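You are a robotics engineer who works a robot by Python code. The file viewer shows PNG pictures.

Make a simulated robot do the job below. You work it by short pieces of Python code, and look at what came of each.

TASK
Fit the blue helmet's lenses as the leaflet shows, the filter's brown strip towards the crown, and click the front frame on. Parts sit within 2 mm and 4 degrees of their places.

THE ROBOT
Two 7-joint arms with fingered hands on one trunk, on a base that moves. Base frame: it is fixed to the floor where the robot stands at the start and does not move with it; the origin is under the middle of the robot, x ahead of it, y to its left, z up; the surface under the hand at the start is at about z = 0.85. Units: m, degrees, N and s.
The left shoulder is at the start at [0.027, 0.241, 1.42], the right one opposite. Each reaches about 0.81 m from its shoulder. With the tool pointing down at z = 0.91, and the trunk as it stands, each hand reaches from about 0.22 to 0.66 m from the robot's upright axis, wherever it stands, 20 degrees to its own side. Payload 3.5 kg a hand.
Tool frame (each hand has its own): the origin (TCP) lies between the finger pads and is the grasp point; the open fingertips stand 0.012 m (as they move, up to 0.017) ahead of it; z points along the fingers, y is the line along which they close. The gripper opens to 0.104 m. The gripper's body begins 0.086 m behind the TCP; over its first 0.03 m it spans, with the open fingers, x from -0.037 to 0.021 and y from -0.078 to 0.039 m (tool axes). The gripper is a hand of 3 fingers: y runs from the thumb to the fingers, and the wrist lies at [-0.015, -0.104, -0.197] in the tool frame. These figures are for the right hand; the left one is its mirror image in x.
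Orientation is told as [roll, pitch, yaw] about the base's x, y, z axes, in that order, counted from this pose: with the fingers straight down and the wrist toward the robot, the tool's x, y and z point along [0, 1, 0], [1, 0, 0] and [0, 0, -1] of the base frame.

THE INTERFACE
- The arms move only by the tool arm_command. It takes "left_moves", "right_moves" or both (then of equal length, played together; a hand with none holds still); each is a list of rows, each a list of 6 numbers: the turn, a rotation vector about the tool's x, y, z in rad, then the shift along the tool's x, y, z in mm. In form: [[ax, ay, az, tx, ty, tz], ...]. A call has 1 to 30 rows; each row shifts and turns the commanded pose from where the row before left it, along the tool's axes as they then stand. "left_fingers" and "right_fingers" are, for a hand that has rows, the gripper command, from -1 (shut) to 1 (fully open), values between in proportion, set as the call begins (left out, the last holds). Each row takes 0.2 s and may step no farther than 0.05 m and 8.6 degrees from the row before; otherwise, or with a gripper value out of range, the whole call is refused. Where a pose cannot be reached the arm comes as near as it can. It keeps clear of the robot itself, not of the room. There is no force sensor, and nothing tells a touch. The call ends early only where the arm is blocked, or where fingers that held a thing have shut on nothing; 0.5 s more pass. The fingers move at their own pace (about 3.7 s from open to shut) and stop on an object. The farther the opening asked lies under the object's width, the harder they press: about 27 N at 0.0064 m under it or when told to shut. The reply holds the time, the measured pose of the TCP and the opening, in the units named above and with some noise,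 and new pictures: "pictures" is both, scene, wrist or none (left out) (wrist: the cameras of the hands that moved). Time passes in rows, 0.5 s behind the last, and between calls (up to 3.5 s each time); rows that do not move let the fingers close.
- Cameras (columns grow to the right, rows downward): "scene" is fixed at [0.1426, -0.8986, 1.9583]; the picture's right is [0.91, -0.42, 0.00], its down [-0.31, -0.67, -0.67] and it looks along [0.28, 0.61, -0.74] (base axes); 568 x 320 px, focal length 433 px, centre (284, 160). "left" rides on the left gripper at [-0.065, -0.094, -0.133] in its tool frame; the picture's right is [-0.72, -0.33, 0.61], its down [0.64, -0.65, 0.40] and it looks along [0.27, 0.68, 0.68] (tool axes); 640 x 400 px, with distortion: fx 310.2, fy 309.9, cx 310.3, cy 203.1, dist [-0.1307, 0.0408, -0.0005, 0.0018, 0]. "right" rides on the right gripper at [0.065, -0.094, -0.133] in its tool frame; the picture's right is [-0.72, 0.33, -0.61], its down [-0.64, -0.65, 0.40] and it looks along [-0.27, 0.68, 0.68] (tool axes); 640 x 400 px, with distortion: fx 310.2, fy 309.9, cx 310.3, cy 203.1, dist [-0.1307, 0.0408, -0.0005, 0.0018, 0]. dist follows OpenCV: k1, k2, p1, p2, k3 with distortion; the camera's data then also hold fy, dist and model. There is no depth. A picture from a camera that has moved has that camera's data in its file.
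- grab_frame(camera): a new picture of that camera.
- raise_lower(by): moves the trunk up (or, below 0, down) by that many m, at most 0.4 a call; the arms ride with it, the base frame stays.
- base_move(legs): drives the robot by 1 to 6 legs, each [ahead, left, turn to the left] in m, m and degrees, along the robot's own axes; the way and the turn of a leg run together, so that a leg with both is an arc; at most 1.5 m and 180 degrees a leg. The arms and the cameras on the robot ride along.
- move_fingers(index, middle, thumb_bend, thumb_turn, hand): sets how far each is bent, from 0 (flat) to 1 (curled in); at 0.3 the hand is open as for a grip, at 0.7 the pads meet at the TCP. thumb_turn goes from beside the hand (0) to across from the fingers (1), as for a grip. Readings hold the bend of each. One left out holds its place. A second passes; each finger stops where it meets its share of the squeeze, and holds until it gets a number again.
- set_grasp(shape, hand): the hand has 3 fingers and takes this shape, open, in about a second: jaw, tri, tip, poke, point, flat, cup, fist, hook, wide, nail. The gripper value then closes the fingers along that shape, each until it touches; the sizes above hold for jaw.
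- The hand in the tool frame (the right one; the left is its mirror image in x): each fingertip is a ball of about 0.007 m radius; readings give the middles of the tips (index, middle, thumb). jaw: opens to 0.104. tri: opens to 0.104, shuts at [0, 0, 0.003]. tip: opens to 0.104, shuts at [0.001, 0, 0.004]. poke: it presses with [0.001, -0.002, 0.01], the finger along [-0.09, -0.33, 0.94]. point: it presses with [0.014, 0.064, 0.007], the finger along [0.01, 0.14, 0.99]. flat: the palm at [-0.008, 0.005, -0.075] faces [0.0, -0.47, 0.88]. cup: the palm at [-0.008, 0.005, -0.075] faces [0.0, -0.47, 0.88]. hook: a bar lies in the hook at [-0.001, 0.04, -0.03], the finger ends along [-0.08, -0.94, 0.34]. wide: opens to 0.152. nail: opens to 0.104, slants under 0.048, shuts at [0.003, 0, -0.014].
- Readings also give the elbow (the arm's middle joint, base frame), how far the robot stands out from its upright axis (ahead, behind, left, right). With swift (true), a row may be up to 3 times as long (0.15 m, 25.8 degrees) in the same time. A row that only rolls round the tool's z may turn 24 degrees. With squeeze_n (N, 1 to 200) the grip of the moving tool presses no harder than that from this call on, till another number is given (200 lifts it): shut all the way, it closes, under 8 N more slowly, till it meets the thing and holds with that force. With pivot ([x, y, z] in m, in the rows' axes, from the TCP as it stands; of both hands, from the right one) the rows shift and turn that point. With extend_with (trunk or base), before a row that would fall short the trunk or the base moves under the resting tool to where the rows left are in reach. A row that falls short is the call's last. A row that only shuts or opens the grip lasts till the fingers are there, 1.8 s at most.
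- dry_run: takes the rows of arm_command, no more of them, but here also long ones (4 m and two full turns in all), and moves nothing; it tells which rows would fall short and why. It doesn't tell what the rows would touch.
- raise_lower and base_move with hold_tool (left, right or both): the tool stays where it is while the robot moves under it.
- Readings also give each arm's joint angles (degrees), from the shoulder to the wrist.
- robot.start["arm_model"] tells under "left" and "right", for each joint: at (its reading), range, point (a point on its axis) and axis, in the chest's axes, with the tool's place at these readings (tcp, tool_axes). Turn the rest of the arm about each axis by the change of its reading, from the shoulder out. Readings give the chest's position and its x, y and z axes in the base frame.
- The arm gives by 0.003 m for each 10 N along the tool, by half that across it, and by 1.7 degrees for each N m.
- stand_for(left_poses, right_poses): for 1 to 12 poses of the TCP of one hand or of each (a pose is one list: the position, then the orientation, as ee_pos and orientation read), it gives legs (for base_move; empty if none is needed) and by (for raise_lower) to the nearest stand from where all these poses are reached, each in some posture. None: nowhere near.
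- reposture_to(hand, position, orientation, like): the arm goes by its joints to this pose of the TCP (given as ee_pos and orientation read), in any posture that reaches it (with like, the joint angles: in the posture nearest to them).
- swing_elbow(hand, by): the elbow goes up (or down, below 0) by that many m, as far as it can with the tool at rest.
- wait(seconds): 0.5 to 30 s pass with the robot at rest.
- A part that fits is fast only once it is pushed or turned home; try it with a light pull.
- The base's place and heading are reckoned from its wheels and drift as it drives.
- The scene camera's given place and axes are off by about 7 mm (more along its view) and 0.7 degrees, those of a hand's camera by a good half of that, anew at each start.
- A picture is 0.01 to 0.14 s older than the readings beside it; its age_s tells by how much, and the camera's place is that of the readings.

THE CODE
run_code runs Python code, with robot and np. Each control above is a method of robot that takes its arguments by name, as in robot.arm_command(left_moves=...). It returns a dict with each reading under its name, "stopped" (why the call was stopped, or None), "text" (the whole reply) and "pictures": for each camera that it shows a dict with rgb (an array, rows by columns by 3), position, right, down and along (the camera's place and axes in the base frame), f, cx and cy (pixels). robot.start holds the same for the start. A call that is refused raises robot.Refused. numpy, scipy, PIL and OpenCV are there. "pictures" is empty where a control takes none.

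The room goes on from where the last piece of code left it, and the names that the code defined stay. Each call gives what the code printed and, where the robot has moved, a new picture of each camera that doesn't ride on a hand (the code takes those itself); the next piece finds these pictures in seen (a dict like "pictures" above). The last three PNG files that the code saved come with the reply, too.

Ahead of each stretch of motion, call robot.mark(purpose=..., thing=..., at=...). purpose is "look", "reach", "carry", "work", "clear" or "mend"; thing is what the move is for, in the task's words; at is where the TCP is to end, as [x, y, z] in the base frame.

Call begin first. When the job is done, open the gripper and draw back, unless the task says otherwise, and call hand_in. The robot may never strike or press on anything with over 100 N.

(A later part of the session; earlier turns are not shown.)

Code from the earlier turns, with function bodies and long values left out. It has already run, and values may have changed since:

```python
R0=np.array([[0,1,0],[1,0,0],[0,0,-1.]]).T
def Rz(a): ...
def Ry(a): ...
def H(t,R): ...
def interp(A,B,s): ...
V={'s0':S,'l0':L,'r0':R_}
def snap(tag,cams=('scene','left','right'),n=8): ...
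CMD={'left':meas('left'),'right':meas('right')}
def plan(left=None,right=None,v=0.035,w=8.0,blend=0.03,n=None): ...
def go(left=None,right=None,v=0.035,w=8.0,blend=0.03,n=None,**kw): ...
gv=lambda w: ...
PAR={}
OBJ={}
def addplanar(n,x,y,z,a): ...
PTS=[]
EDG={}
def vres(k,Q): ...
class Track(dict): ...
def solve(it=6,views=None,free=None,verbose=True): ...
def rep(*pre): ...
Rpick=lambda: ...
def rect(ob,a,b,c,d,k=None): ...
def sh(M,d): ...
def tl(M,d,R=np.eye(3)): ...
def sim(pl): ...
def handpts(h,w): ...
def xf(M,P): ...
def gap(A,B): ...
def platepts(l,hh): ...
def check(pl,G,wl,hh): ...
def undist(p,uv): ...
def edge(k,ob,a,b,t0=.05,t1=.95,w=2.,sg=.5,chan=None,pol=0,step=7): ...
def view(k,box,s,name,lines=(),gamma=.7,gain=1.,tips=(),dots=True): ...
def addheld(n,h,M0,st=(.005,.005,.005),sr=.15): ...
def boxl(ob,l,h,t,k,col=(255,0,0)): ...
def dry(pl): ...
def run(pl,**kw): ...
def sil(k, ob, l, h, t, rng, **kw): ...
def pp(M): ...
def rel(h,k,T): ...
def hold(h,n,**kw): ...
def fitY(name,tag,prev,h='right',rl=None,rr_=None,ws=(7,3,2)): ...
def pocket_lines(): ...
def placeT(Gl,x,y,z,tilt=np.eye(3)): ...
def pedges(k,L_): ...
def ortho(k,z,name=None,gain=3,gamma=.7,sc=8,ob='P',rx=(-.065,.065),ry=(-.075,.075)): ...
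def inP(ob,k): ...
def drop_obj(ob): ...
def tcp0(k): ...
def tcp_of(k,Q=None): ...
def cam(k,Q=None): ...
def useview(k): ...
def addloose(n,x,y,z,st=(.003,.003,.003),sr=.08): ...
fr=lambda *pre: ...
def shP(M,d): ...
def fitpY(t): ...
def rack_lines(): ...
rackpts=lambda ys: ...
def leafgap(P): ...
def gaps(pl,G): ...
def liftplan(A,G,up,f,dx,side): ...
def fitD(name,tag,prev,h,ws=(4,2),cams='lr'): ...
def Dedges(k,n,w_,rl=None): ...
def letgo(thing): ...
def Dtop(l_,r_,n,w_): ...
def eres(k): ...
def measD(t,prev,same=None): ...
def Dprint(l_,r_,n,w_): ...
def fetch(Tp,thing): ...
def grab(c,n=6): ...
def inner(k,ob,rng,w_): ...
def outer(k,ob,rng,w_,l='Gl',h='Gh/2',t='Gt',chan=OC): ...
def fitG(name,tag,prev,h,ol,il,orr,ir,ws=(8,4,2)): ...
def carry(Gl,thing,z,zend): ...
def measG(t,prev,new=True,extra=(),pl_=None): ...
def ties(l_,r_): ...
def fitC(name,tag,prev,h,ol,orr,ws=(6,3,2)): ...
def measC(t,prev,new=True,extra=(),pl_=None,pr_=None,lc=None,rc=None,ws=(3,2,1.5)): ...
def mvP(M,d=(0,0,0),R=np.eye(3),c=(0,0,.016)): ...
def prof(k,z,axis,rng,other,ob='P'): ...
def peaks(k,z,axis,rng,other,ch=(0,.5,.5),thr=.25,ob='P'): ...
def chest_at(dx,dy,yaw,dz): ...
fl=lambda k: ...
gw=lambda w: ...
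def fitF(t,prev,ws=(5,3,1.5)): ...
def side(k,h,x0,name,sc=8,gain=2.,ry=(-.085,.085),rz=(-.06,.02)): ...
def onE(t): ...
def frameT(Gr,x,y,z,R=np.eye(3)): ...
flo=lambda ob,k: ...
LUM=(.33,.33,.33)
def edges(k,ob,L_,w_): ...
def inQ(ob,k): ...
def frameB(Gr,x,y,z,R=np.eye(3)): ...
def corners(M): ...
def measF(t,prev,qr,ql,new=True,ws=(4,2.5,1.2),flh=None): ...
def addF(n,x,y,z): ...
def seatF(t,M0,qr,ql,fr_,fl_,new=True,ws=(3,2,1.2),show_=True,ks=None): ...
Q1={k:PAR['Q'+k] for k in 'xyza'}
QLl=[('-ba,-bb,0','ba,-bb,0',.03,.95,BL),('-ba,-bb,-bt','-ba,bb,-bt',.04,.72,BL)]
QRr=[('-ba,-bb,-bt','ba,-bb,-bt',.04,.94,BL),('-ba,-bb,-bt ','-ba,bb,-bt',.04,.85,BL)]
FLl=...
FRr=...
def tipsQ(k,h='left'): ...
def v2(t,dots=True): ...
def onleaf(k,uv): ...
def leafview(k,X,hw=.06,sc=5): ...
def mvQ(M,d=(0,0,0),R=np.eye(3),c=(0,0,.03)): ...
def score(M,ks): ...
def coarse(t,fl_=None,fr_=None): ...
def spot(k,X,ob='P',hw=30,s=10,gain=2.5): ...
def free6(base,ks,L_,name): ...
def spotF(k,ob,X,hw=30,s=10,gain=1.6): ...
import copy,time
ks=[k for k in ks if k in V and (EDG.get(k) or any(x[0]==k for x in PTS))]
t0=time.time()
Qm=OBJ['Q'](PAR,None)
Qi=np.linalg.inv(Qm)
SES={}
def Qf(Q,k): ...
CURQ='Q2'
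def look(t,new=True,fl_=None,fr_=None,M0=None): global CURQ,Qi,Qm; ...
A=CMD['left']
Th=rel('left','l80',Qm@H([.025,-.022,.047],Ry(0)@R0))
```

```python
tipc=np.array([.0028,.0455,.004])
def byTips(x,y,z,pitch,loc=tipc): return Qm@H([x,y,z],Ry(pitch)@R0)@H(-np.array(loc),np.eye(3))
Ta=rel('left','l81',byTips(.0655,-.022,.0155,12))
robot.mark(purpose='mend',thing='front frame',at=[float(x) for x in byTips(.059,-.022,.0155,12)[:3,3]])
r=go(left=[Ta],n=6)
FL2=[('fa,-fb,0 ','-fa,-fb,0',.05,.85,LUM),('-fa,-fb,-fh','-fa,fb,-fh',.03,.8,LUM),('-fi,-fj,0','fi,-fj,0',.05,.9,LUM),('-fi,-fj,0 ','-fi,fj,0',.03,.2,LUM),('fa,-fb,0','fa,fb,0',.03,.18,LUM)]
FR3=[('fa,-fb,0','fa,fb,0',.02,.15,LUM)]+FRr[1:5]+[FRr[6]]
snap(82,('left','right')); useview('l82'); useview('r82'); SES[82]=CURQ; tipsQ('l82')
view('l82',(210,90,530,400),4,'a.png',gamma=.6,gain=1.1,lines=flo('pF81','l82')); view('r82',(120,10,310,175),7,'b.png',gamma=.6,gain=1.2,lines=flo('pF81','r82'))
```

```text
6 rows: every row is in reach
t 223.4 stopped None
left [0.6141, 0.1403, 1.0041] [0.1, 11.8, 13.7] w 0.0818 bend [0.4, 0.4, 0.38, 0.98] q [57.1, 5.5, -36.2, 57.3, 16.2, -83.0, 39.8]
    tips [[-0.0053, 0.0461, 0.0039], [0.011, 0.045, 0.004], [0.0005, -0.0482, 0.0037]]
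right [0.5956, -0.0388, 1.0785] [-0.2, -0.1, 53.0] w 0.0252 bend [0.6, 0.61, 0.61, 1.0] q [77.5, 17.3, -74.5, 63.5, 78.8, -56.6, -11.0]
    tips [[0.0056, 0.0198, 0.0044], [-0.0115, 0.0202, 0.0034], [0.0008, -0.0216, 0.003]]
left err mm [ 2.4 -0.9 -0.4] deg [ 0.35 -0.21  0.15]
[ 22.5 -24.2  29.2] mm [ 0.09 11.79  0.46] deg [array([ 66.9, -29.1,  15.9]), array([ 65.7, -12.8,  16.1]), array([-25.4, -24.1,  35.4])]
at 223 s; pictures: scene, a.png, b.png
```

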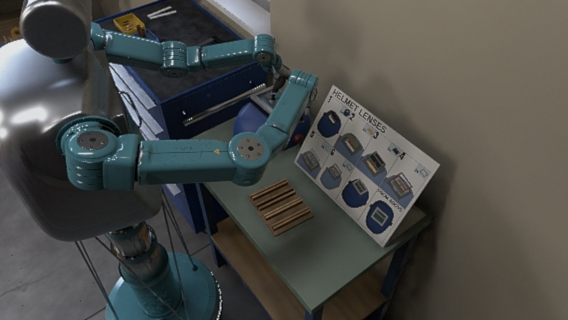

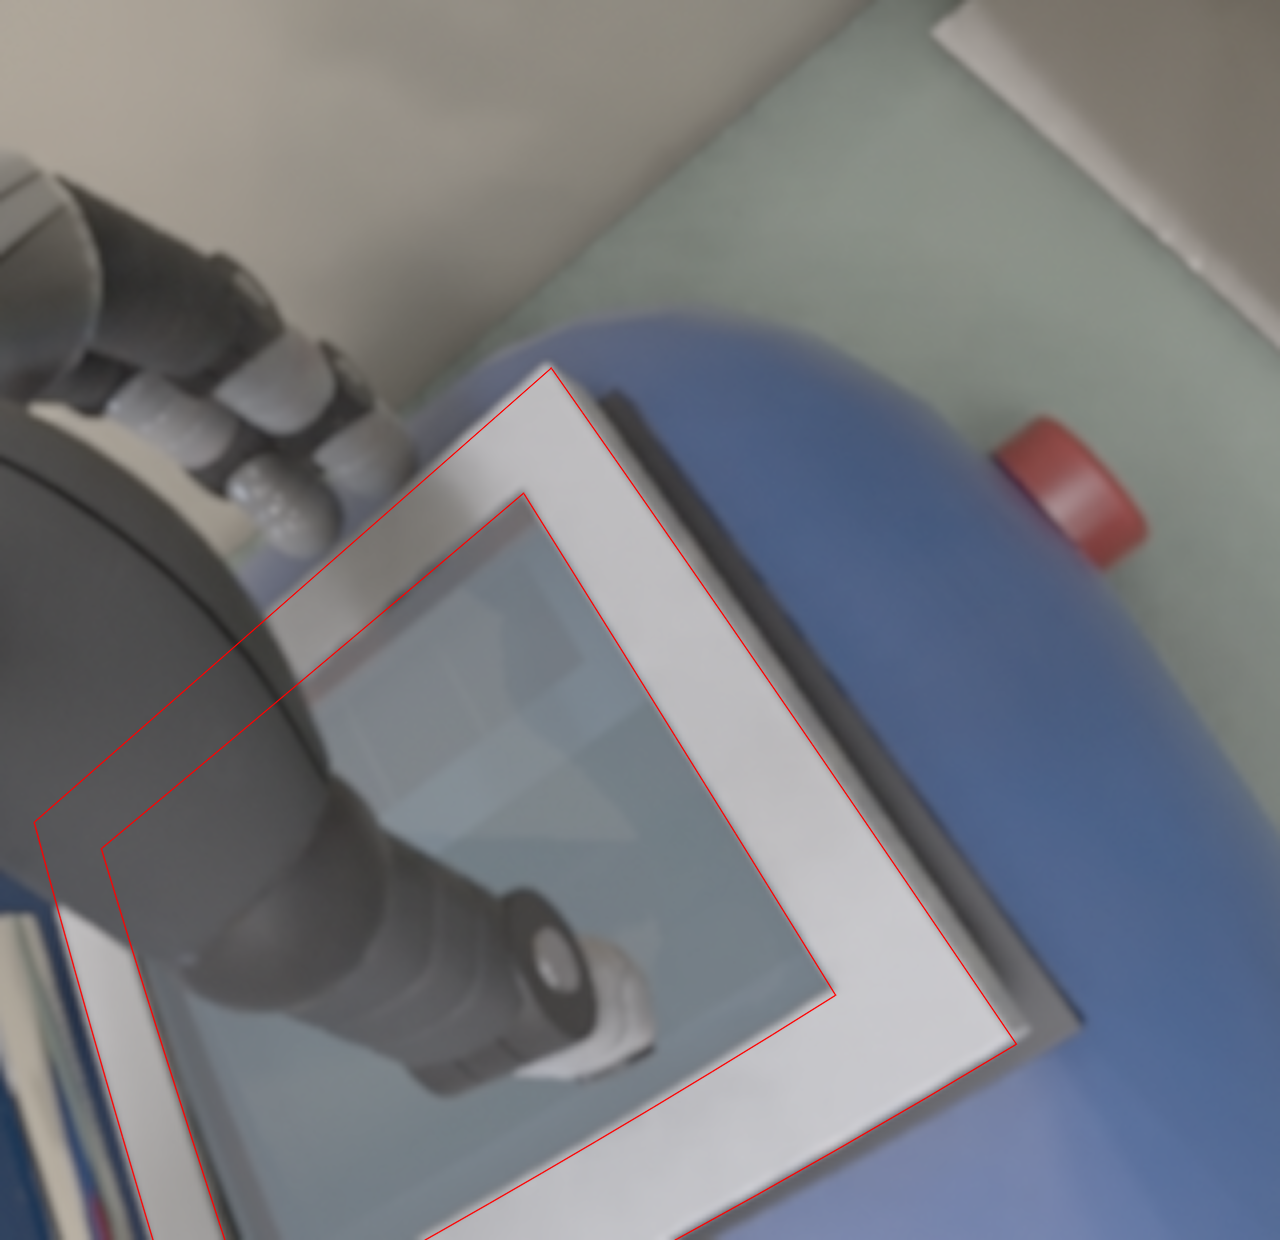

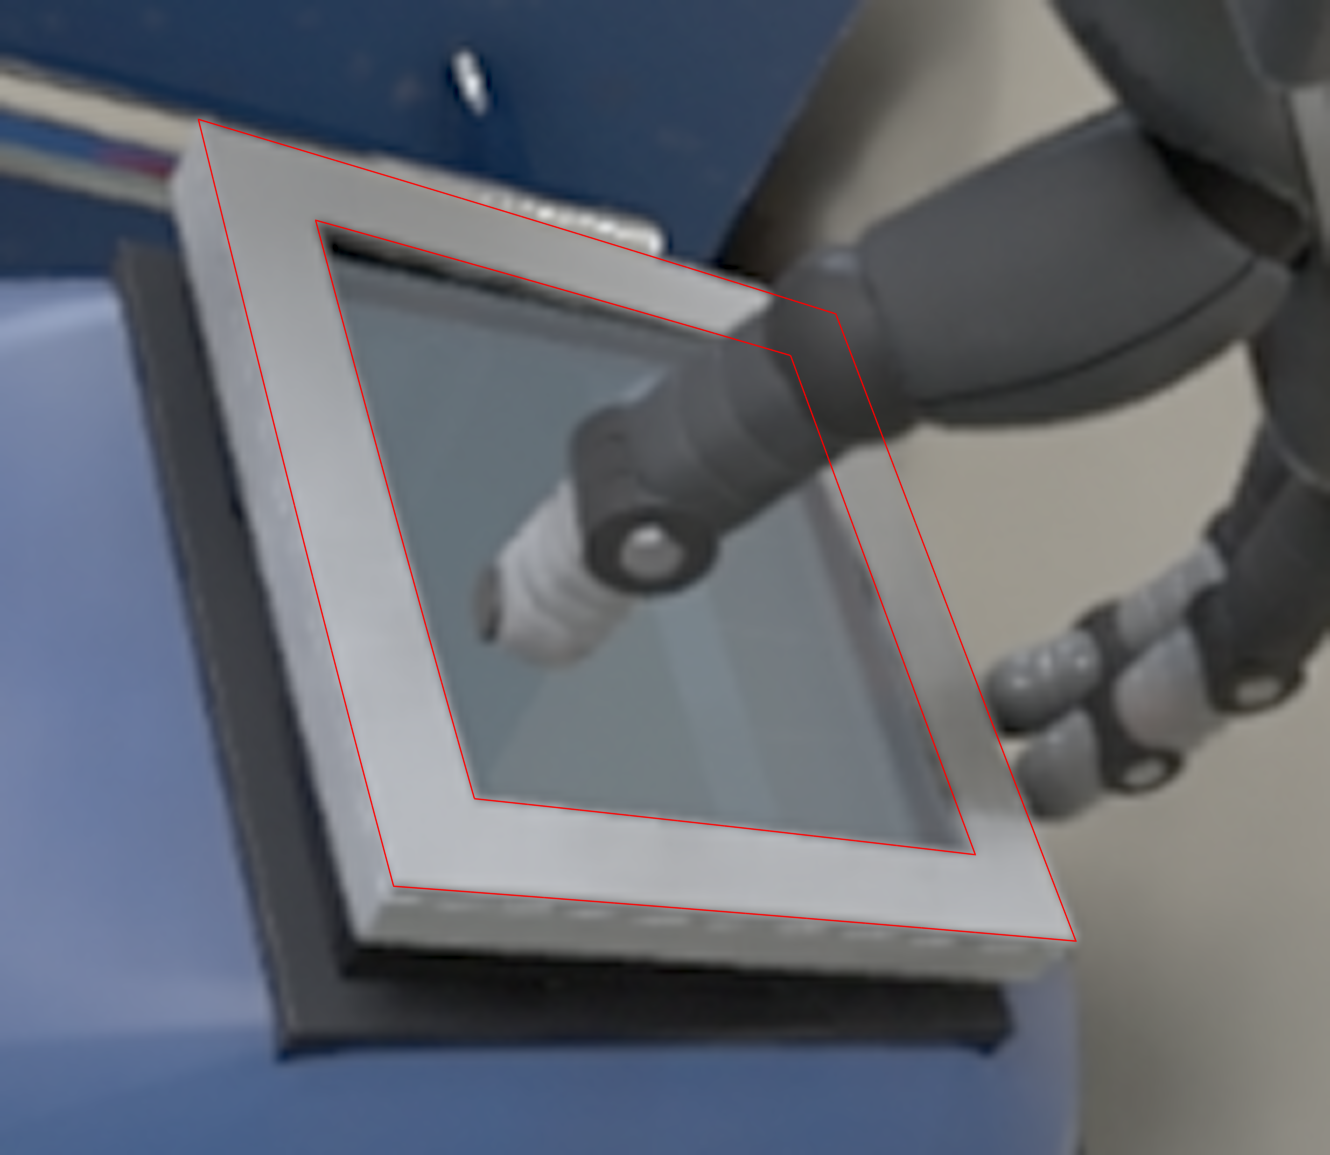

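```python
A=CMD['left']
r=run({'left':[mvQ(A,[-d,0,0]) for d in (.0018,.0032,.0043,.0052)]})
snap(83,('left','right')); useview('l83'); useview('r83'); SES[83]=CURQ; tipsQ('l83')
view('l83',(210,90,530,400),4,'a.png',gamma=.6,gain=1.1,lines=flo('pF81','l83')); view('r83',(120,10,310,175),7,'b.png',gamma=.6,gain=1.2,lines=flo('pF81','r83'))
```

```text
4 rows: every row is in reach
t 224.4 stopped None
left [0.6091, 0.1397, 1.004] [0.1, 11.7, 13.7] w 0.0818 bend [0.4, 0.4, 0.38, 0.98] q [56.1, 5.8, -36.3, 59.5, 15.9, -83.9, 40.4]
    tips [[-0.0053, 0.0461, 0.0039], [0.011, 0.045, 0.004], [0.0005, -0.0482, 0.0037]]
right [0.5955, -0.0388, 1.0785] [-0.1, -0.1, 53.0] w 0.0252 bend [0.6, 0.61, 0.61, 1.0] q [77.5, 17.3, -74.5, 63.5, 78.8, -56.6, -11.0]
    tips [[0.0056, 0.0198, 0.0044], [-0.0115, 0.0202, 0.0034], [0.0008, -0.0216, 0.003]]
left err mm [ 2.4 -0.3 -0.5] deg [ 0.38 -0.31  0.15]
[ 17.9 -24.7  29.4] mm [ 0.09 11.63  0.38] deg [array([ 62.3, -29.7,  16.3]), array([ 61.1, -13.4,  16.4]), array([-30.1, -24.5,  35.5])]
at 224 s; pictures: scene, a.png, b.png
```

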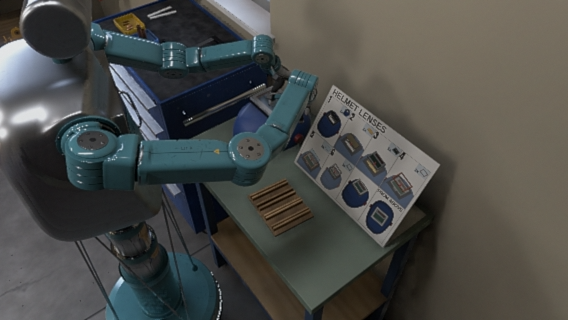

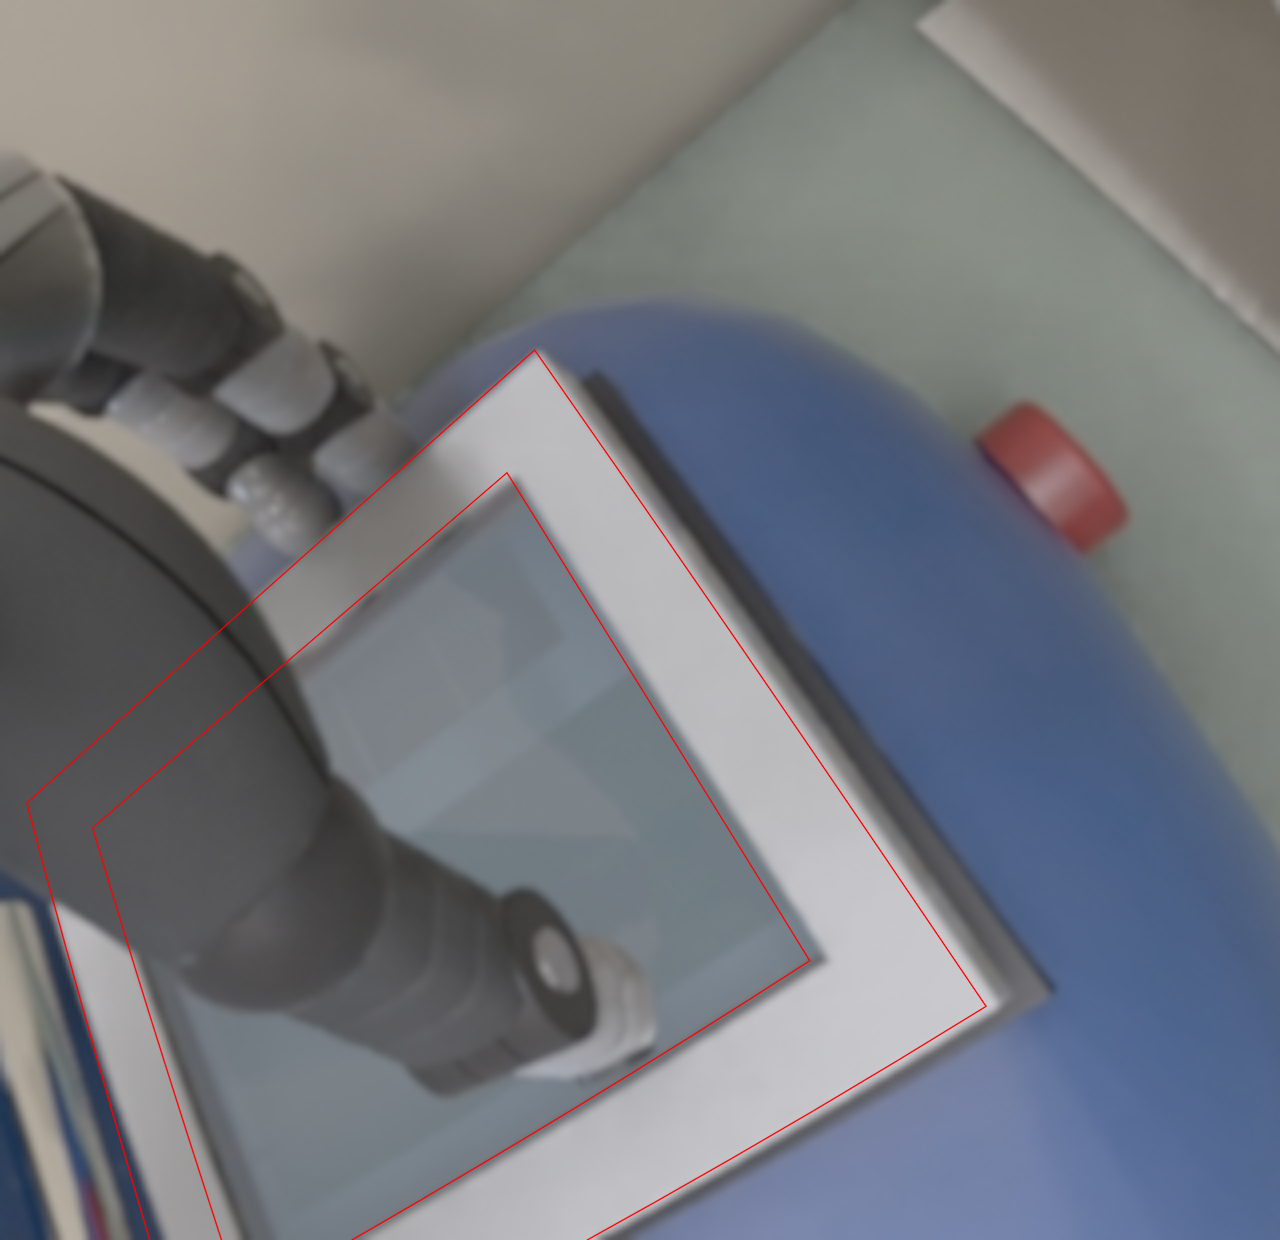

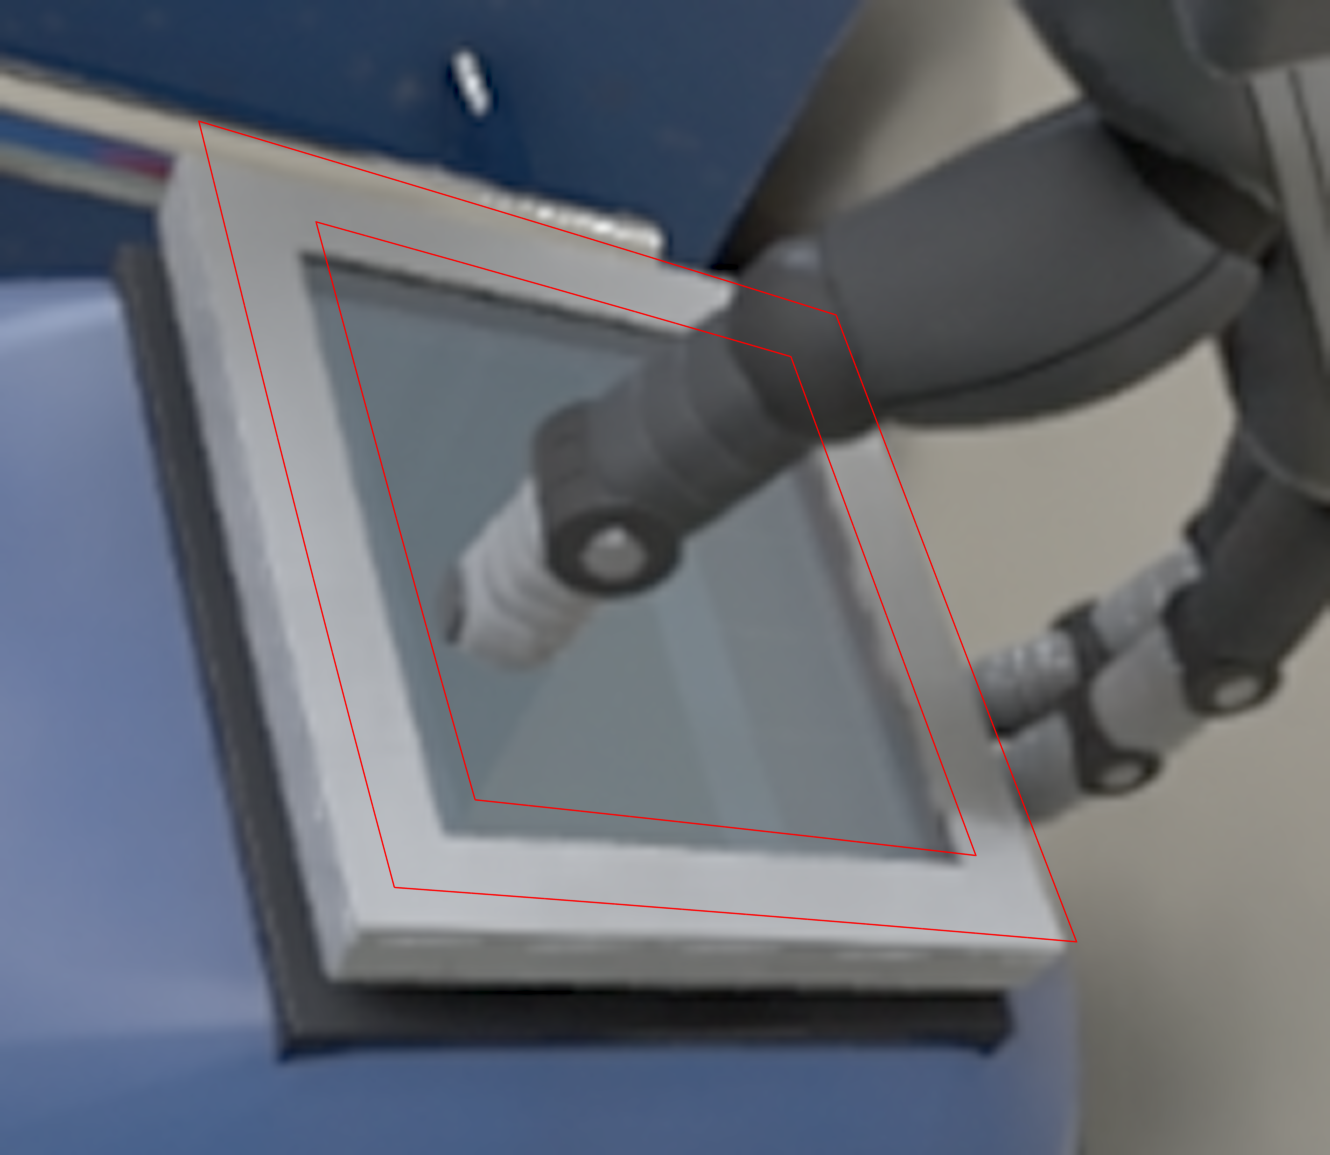

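```python
A=CMD['left']
Th=rel('left','l83',Qm@H([.0008,-.001,.036],Ry(0)@R0))
robot.mark(purpose='reach',thing='front frame',at=[float(x) for x in (Qm@[0,0,.030,1])[:3]])
W1=mvQ(A,[.003,0,.004]); W2=mvQ(A,[.002,.002,.019],Ry(-4),(.062,-.02,.016))
pl=plan(left=[W1,W2,Th],n=9,blend=.004)
print([np.round((Qi@tcp_of('l83')@np.linalg.inv(A)@M@np.r_[tipc,1])[:3]*1000,1) for M in pl['left']])
r=run(pl)
M84=look(84)
```

```text
[array([ 62.5, -21.6,  17.5]), array([ 64.3, -21.3,  22. ]), array([ 64. , -20.5,  28.6]), array([ 62.5, -18.4,  34.5]), array([ 58.1, -12.9,  34.1]), array([53.4, -7. , 33.3]), array([49.5, -2.1, 32.6]), array([47.1,  0.8, 32.1]), array([46.3,  1.8, 32. ])]
9 rows: every row is in reach
t 226.5 stopped None
left [0.5856, 0.1577, 1.0097] [-0.1, 0.3, 13.0] w 0.0818 bend [0.4, 0.4, 0.38, 0.98] q [45.3, 14.0, -37.8, 82.8, 9.1, -84.3, 46.1]
    tips [[-0.0053, 0.0461, 0.0039], [0.011, 0.045, 0.004], [0.0005, -0.0482, 0.0037]]
right [0.5955, -0.0388, 1.0784] [-0.1, -0.1, 53.0] w 0.0252 bend [0.6, 0.61, 0.61, 1.0] q [77.5, 17.3, -74.5, 63.5, 78.8, -56.6, -11.0]
    tips [[0.0056, 0.0198, 0.0044], [-0.0115, 0.0202, 0.0034], [0.0008, -0.0216, 0.003]]
left err mm [ 0.9 -1.5 -1.4] deg [ 0.25 -0.11 -0.16]
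{'l84': 0.17, 'r84': 0.4}
helmet shift [-0.5 -2.7  0. ] mm [0.   0.   0.61] deg
frame [-0.2 -0.  19.6] mm [ 0.09  0.27 -0.  ] deg {'FL': [-0.3, -0.0, 7.7], 'FR': [-0.3, -0.0, 7.5], 'NL': [-0.3, -0.0, 8.2], 'NR': [-0.3, -0.0, 8.0]}
[-0.4 -1.7 34.9] mm [-0.07  0.29 -0.23] deg [array([45.7, -7.2, 30.8]), array([44.6,  9.1, 30.7]), array([-48.6,  -1. ,  31.5])]
at 227 s; pictures: scene, a.png, b.png
```

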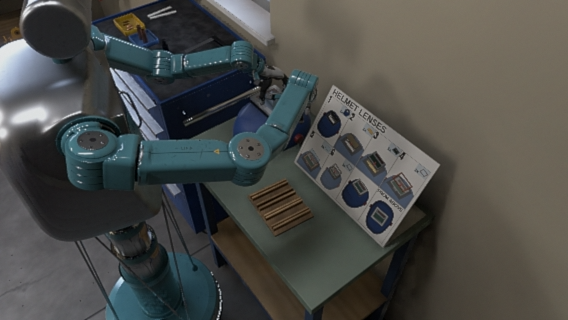

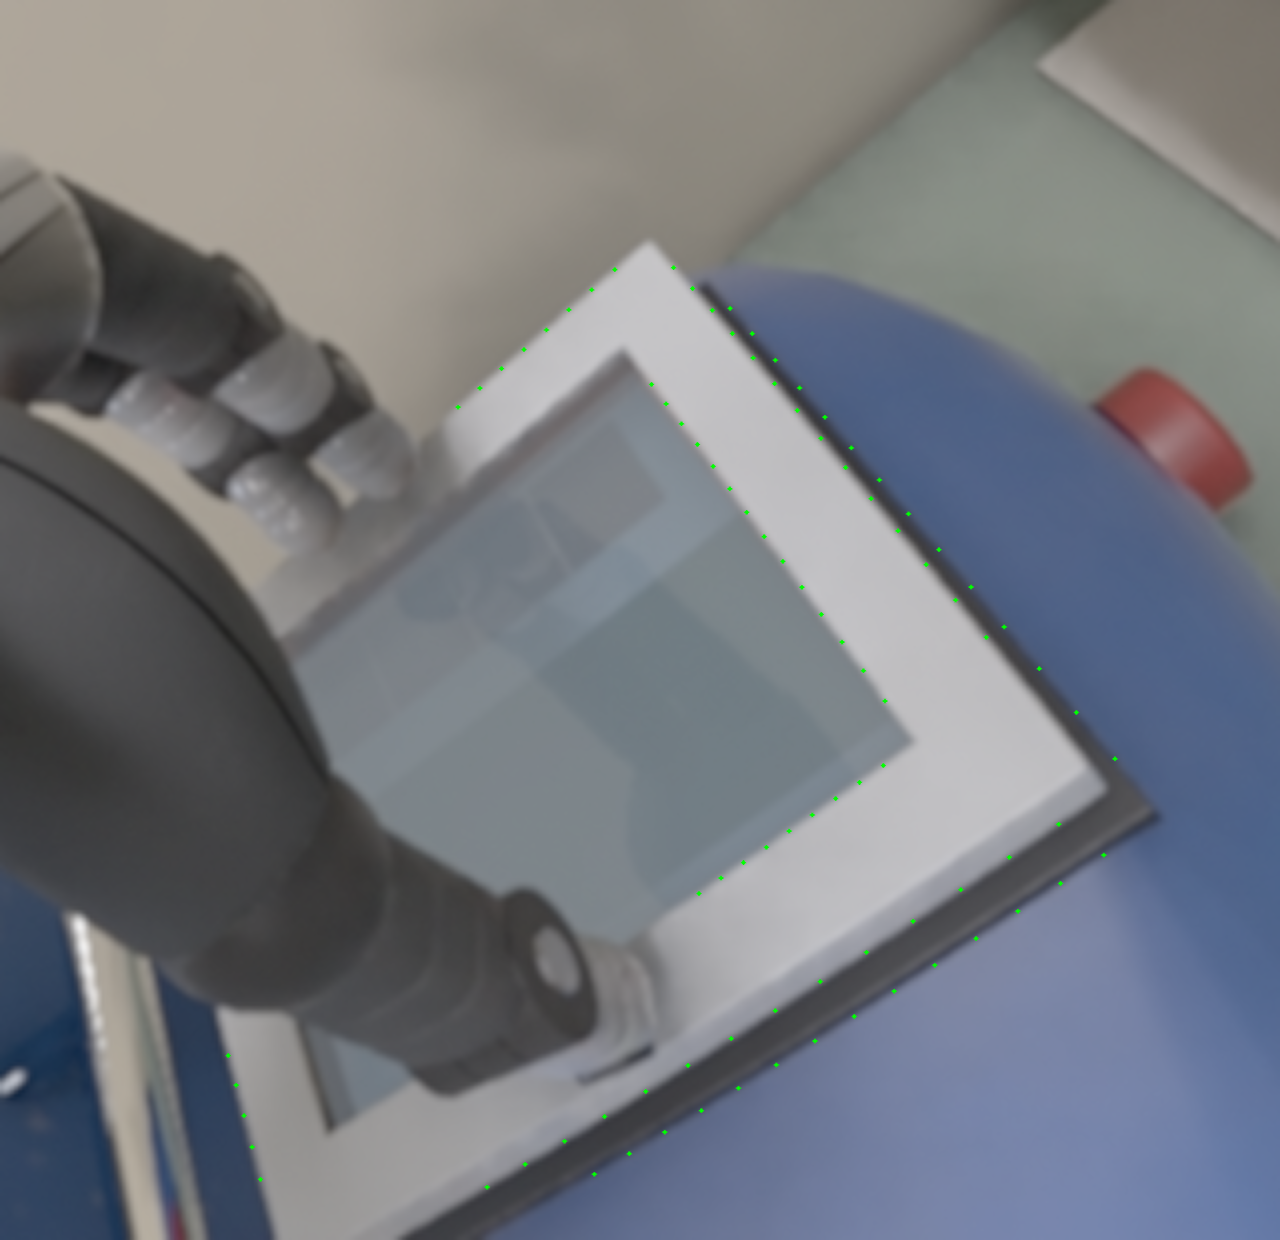

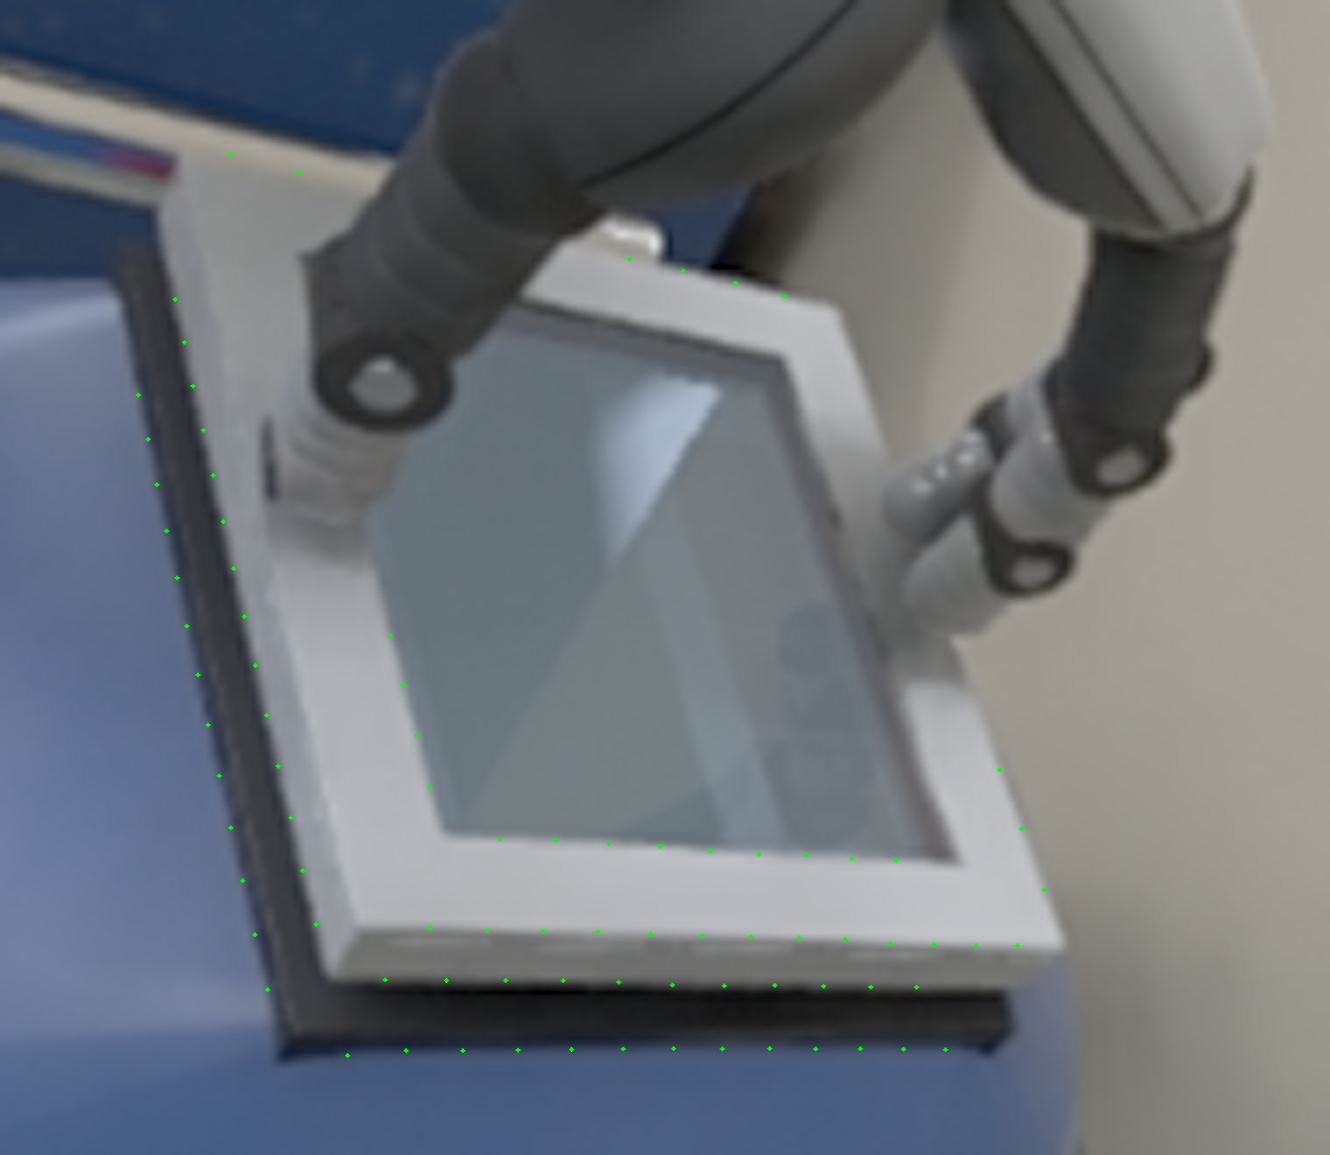

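```python
A0=CMD['left']
robot.mark(purpose='work',thing='front frame',at=[float(x) for x in (Qm@[0,0,.027,1])[:3]])
r=run({'left':[mvQ(A0,[.0008,.0005,-.0025],Ry(-.3),(0,0,.035))]+[mvQ(A0,[.0012,.0007,-z],Ry(-.6),(0,0,.035)) for z in (.005,.0075,.010,.0125,.015)]})
M85=look(85)
```

```text
6 rows: every row is in reach
t 228.1 stopped None
left [0.5868, 0.1595, 1.003] [-0.1, -0.9, 13.0] w 0.0775 bend [0.4, 0.4, 0.41, 0.99] q [44.4, 14.2, -38.1, 82.4, 7.8, -82.2, 46.6]
    tips [[-0.0053, 0.0461, 0.0039], [0.011, 0.045, 0.004], [-0.0006, -0.0489, 0.0028]]
right [0.594, -0.0392, 1.08] [-0.2, -0.1, 53.0] w 0.0252 bend [0.6, 0.61, 0.61, 1.0] q [77.5, 17.3, -74.5, 63.5, 78.8, -56.5, -11.0]
    tips [[0.0056, 0.0198, 0.0044], [-0.0115, 0.0202, 0.0034], [0.0008, -0.0216, 0.003]]
left err mm [ 1.1 -0.7  6.9] deg [ 0.39 -0.69 -0.16]
{'l85': 0.16, 'r85': 0.26}
helmet shift [-0.2 -2.1  0. ] mm [0.   0.   0.65] deg
frame [-0.   0.1 18.4] mm [ 0.11  0.21 -0.06] deg {'FL': [0.0, 0.1, 6.6], 'FR': [-0.1, 0.1, 6.4], 'NL': [0.0, 0.2, 7.0], 'NR': [-0.1, 0.2, 6.8]}
[ 0.8 -0.9 28.3] mm [-0.12 -0.94 -0.27] deg [array([47. , -6.4, 25.2]), array([45.9,  9.9, 25. ]), array([-48. ,  -1.3,  24.7])]
at 228 s; pictures: scene, a.png, b.png
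```

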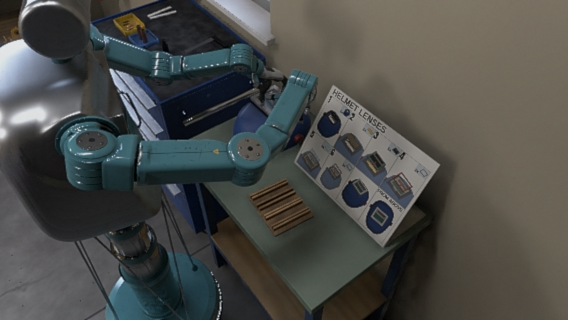

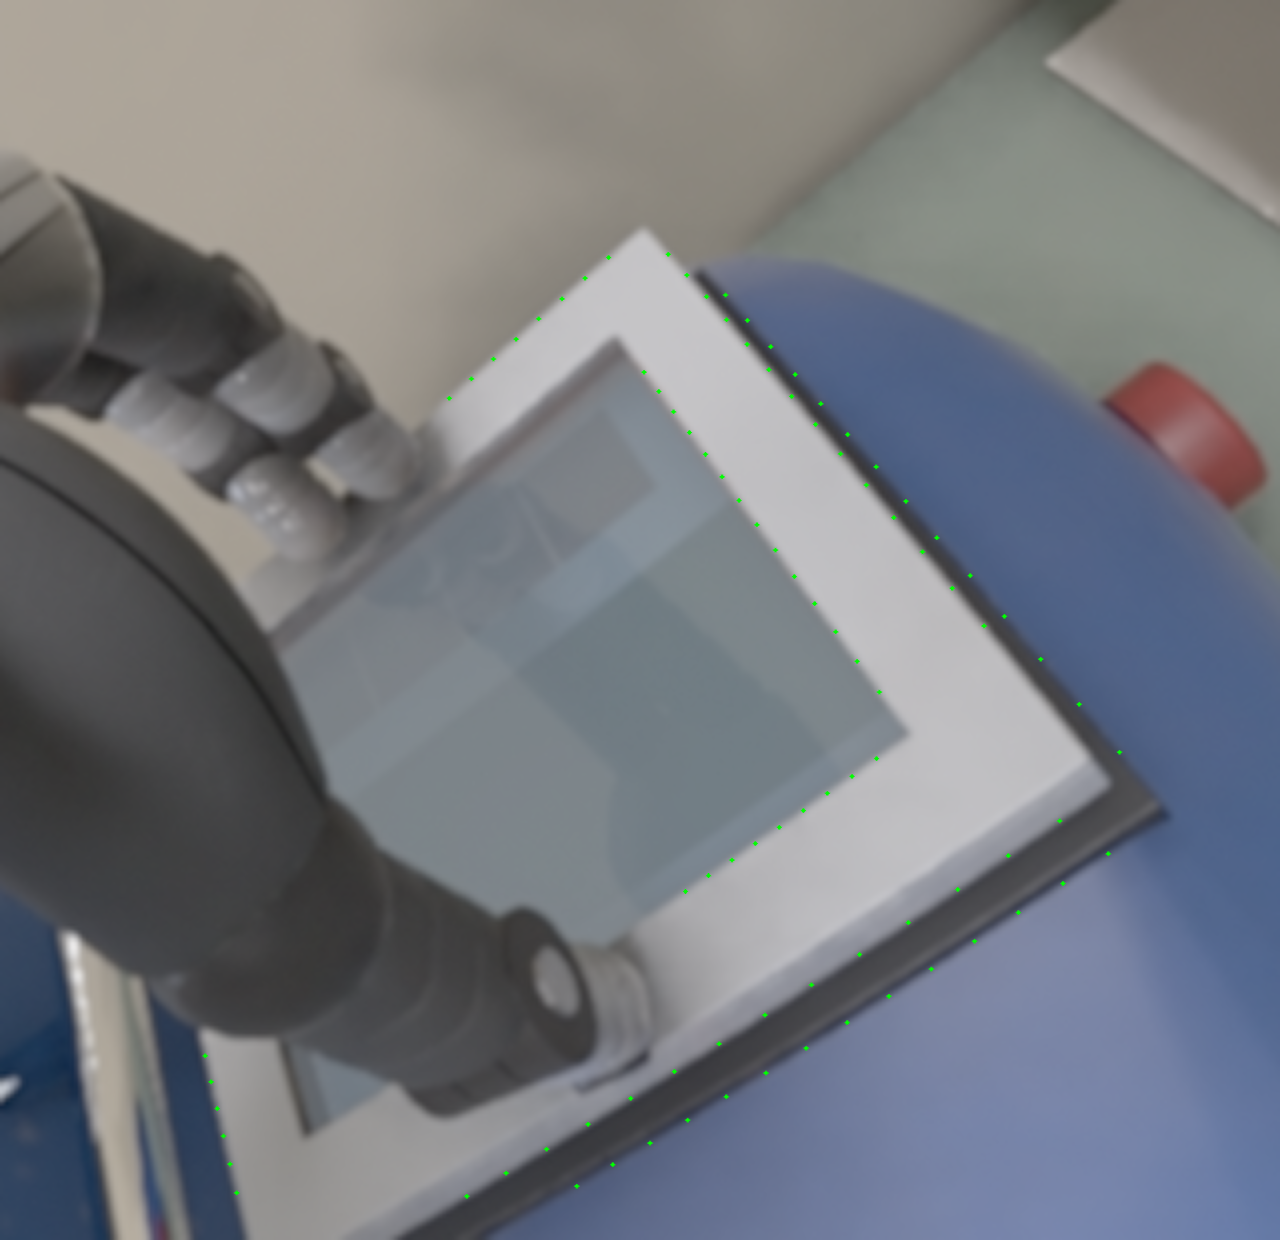

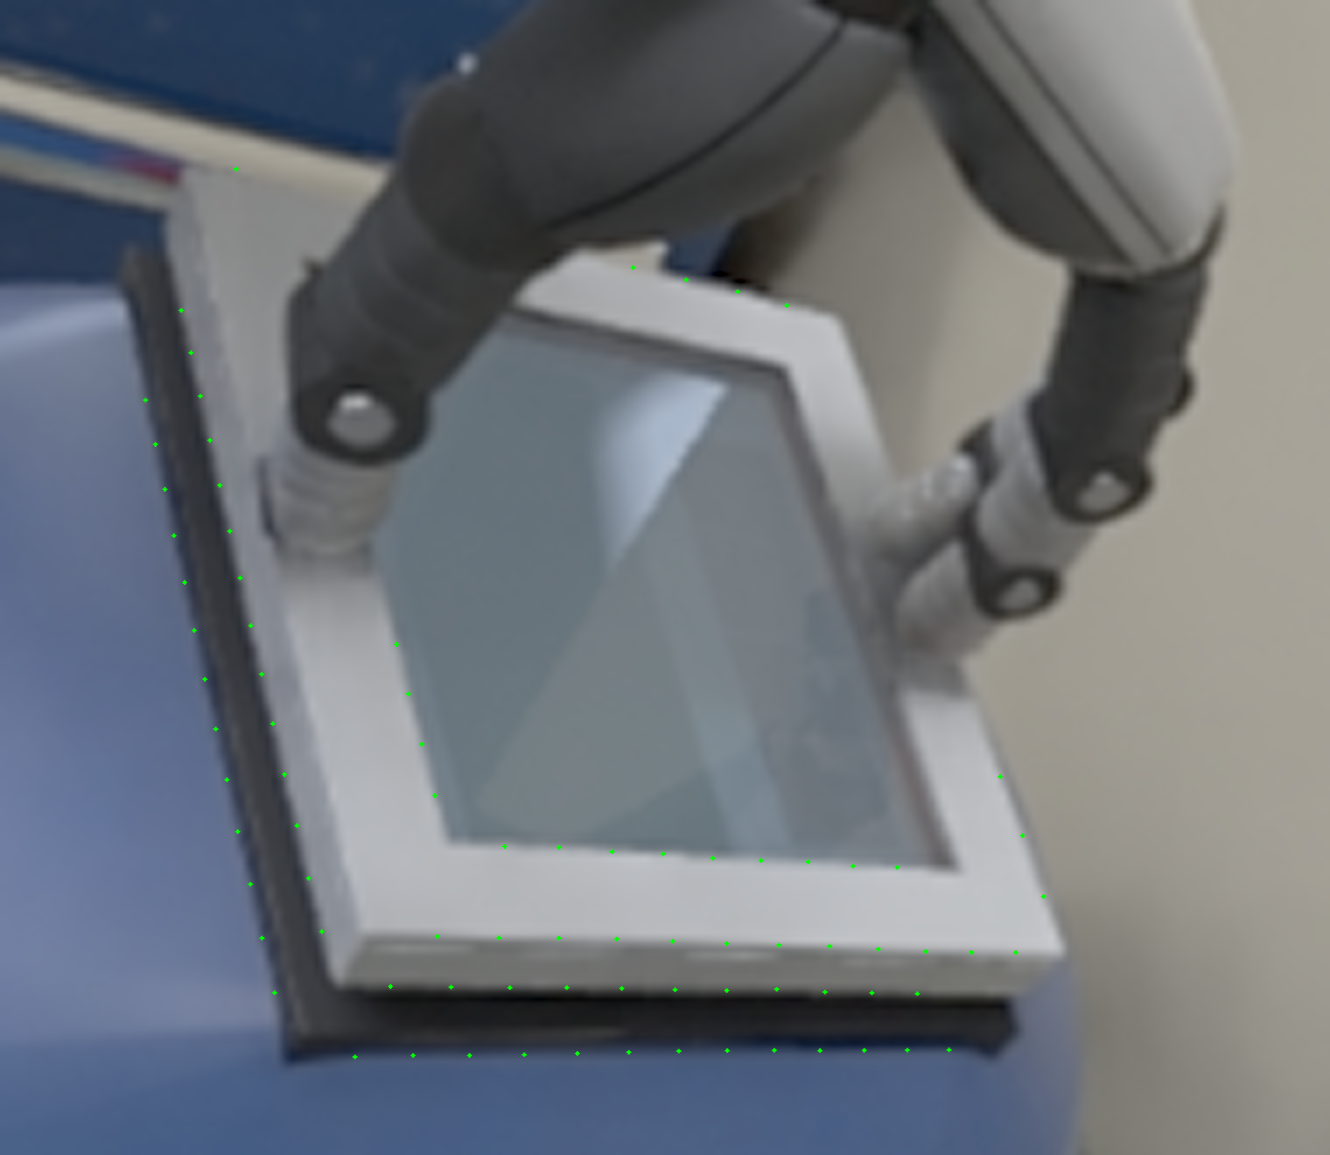

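```python
A1=CMD['left']
r=run({'left':[mvQ(A1,[0,0,-.0018]),mvQ(A1,[0,0,-.0035])]})
M86=look(86,M0=M85)
A=CMD['left']
r=run({'left':[mvQ(A,[0,0,z]) for z in (.005,.011,.018,.025,.029)]},left_fingers=gv(.079))
M87=look(87,M0=M85)
```

```text
2 rows: every row is in reach
t 229.0 stopped None
left [0.5876, 0.1589, 1.0039] [-0.2, -0.9, 13.1] w 0.0796 bend [0.4, 0.4, 0.39, 0.99] q [44.5, 14.0, -38.0, 82.0, 7.8, -82.1, 46.6]
    tips [[-0.0053, 0.0461, 0.0039], [0.011, 0.045, 0.004], [-0.0002, -0.0492, 0.0029]]
right [0.5936, -0.0391, 1.0803] [-0.2, -0.1, 53.0] w 0.0252 bend [0.6, 0.61, 0.61, 1.0] q [77.5, 17.3, -74.5, 63.5, 78.8, -56.5, -11.0]
    tips [[0.0056, 0.0198, 0.0044], [-0.0115, 0.0202, 0.0034], [0.0008, -0.0216, 0.003]]
left err mm [ 1.9 -1.3 11.3] deg [ 0.29 -0.71 -0.06]
{'l86': 0.16, 'r86': 0.3}
helmet shift [-0.2 -1.9  0. ] mm [0.   0.   0.68] deg
frame [-0.1  0.1 18.5] mm [ 0.15  0.14 -0.07] deg {'FL': [-0.0, 0.1, 6.8], 'FR': [-0.2, 0.1, 6.5], 'NL': [-0.0, 0.2, 7.1], 'NR': [-0.2, 0.2, 6.7]}
[ 1.4 -0.9 28.5] mm [-0.14 -0.95 -0.18] deg [array([47.6, -6.3, 25.4]), array([46.5, 10. , 25.2]), array([-47.7,  -0.9,  24.8])]
5 rows: every row is in reach
t 230.5 stopped None
left [0.5861, 0.1592, 1.0213] [0.0, -0.4, 13.0] w 0.0815 bend [0.4, 0.4, 0.38, 0.99] q [46.2, 14.9, -38.4, 84.3, 9.7, -85.4, 46.6]
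    tips [[-0.0053, 0.0461, 0.0039], [0.0106, 0.0471, 0.0036], [-0.0001, -0.0474, 0.0041]]
right [0.596, -0.0386, 1.0785] [-0.2, -0.1, 53.0] w 0.0252 bend [0.6, 0.61, 0.61, 1.0] q [77.5, 17.3, -74.5, 63.5, 78.8, -56.6, -11.0]
    tips [[0.0056, 0.0198, 0.0044], [-0.0115, 0.0202, 0.0034], [0.0008, -0.0216, 0.003]]
left err mm [ 0.4 -1.  -0.3] deg [ 0.37 -0.18 -0.16]
{'l87': 0.16, 'r87': 0.33}
helmet shift [-0.1 -2.3  0. ] mm [0.   0.   0.59] deg
frame [-0.1  0.1 18.6] mm [ 0.11  0.16 -0.05] deg {'FL': [-0.0, 0.1, 6.8], 'FR': [-0.1, 0.1, 6.6], 'NL': [-0.0, 0.2, 7.1], 'NR': [-0.1, 0.2, 6.9]}
[ 0.1 -0.6 46. ] mm [ 0.01 -0.43 -0.28] deg [array([46.2, -6.1, 42.4]), array([47.2,  9.8, 42.8]), array([-47.3,  -0.4,  41.5])]
at 230 s; pictures: scene, a.png, b.png
```

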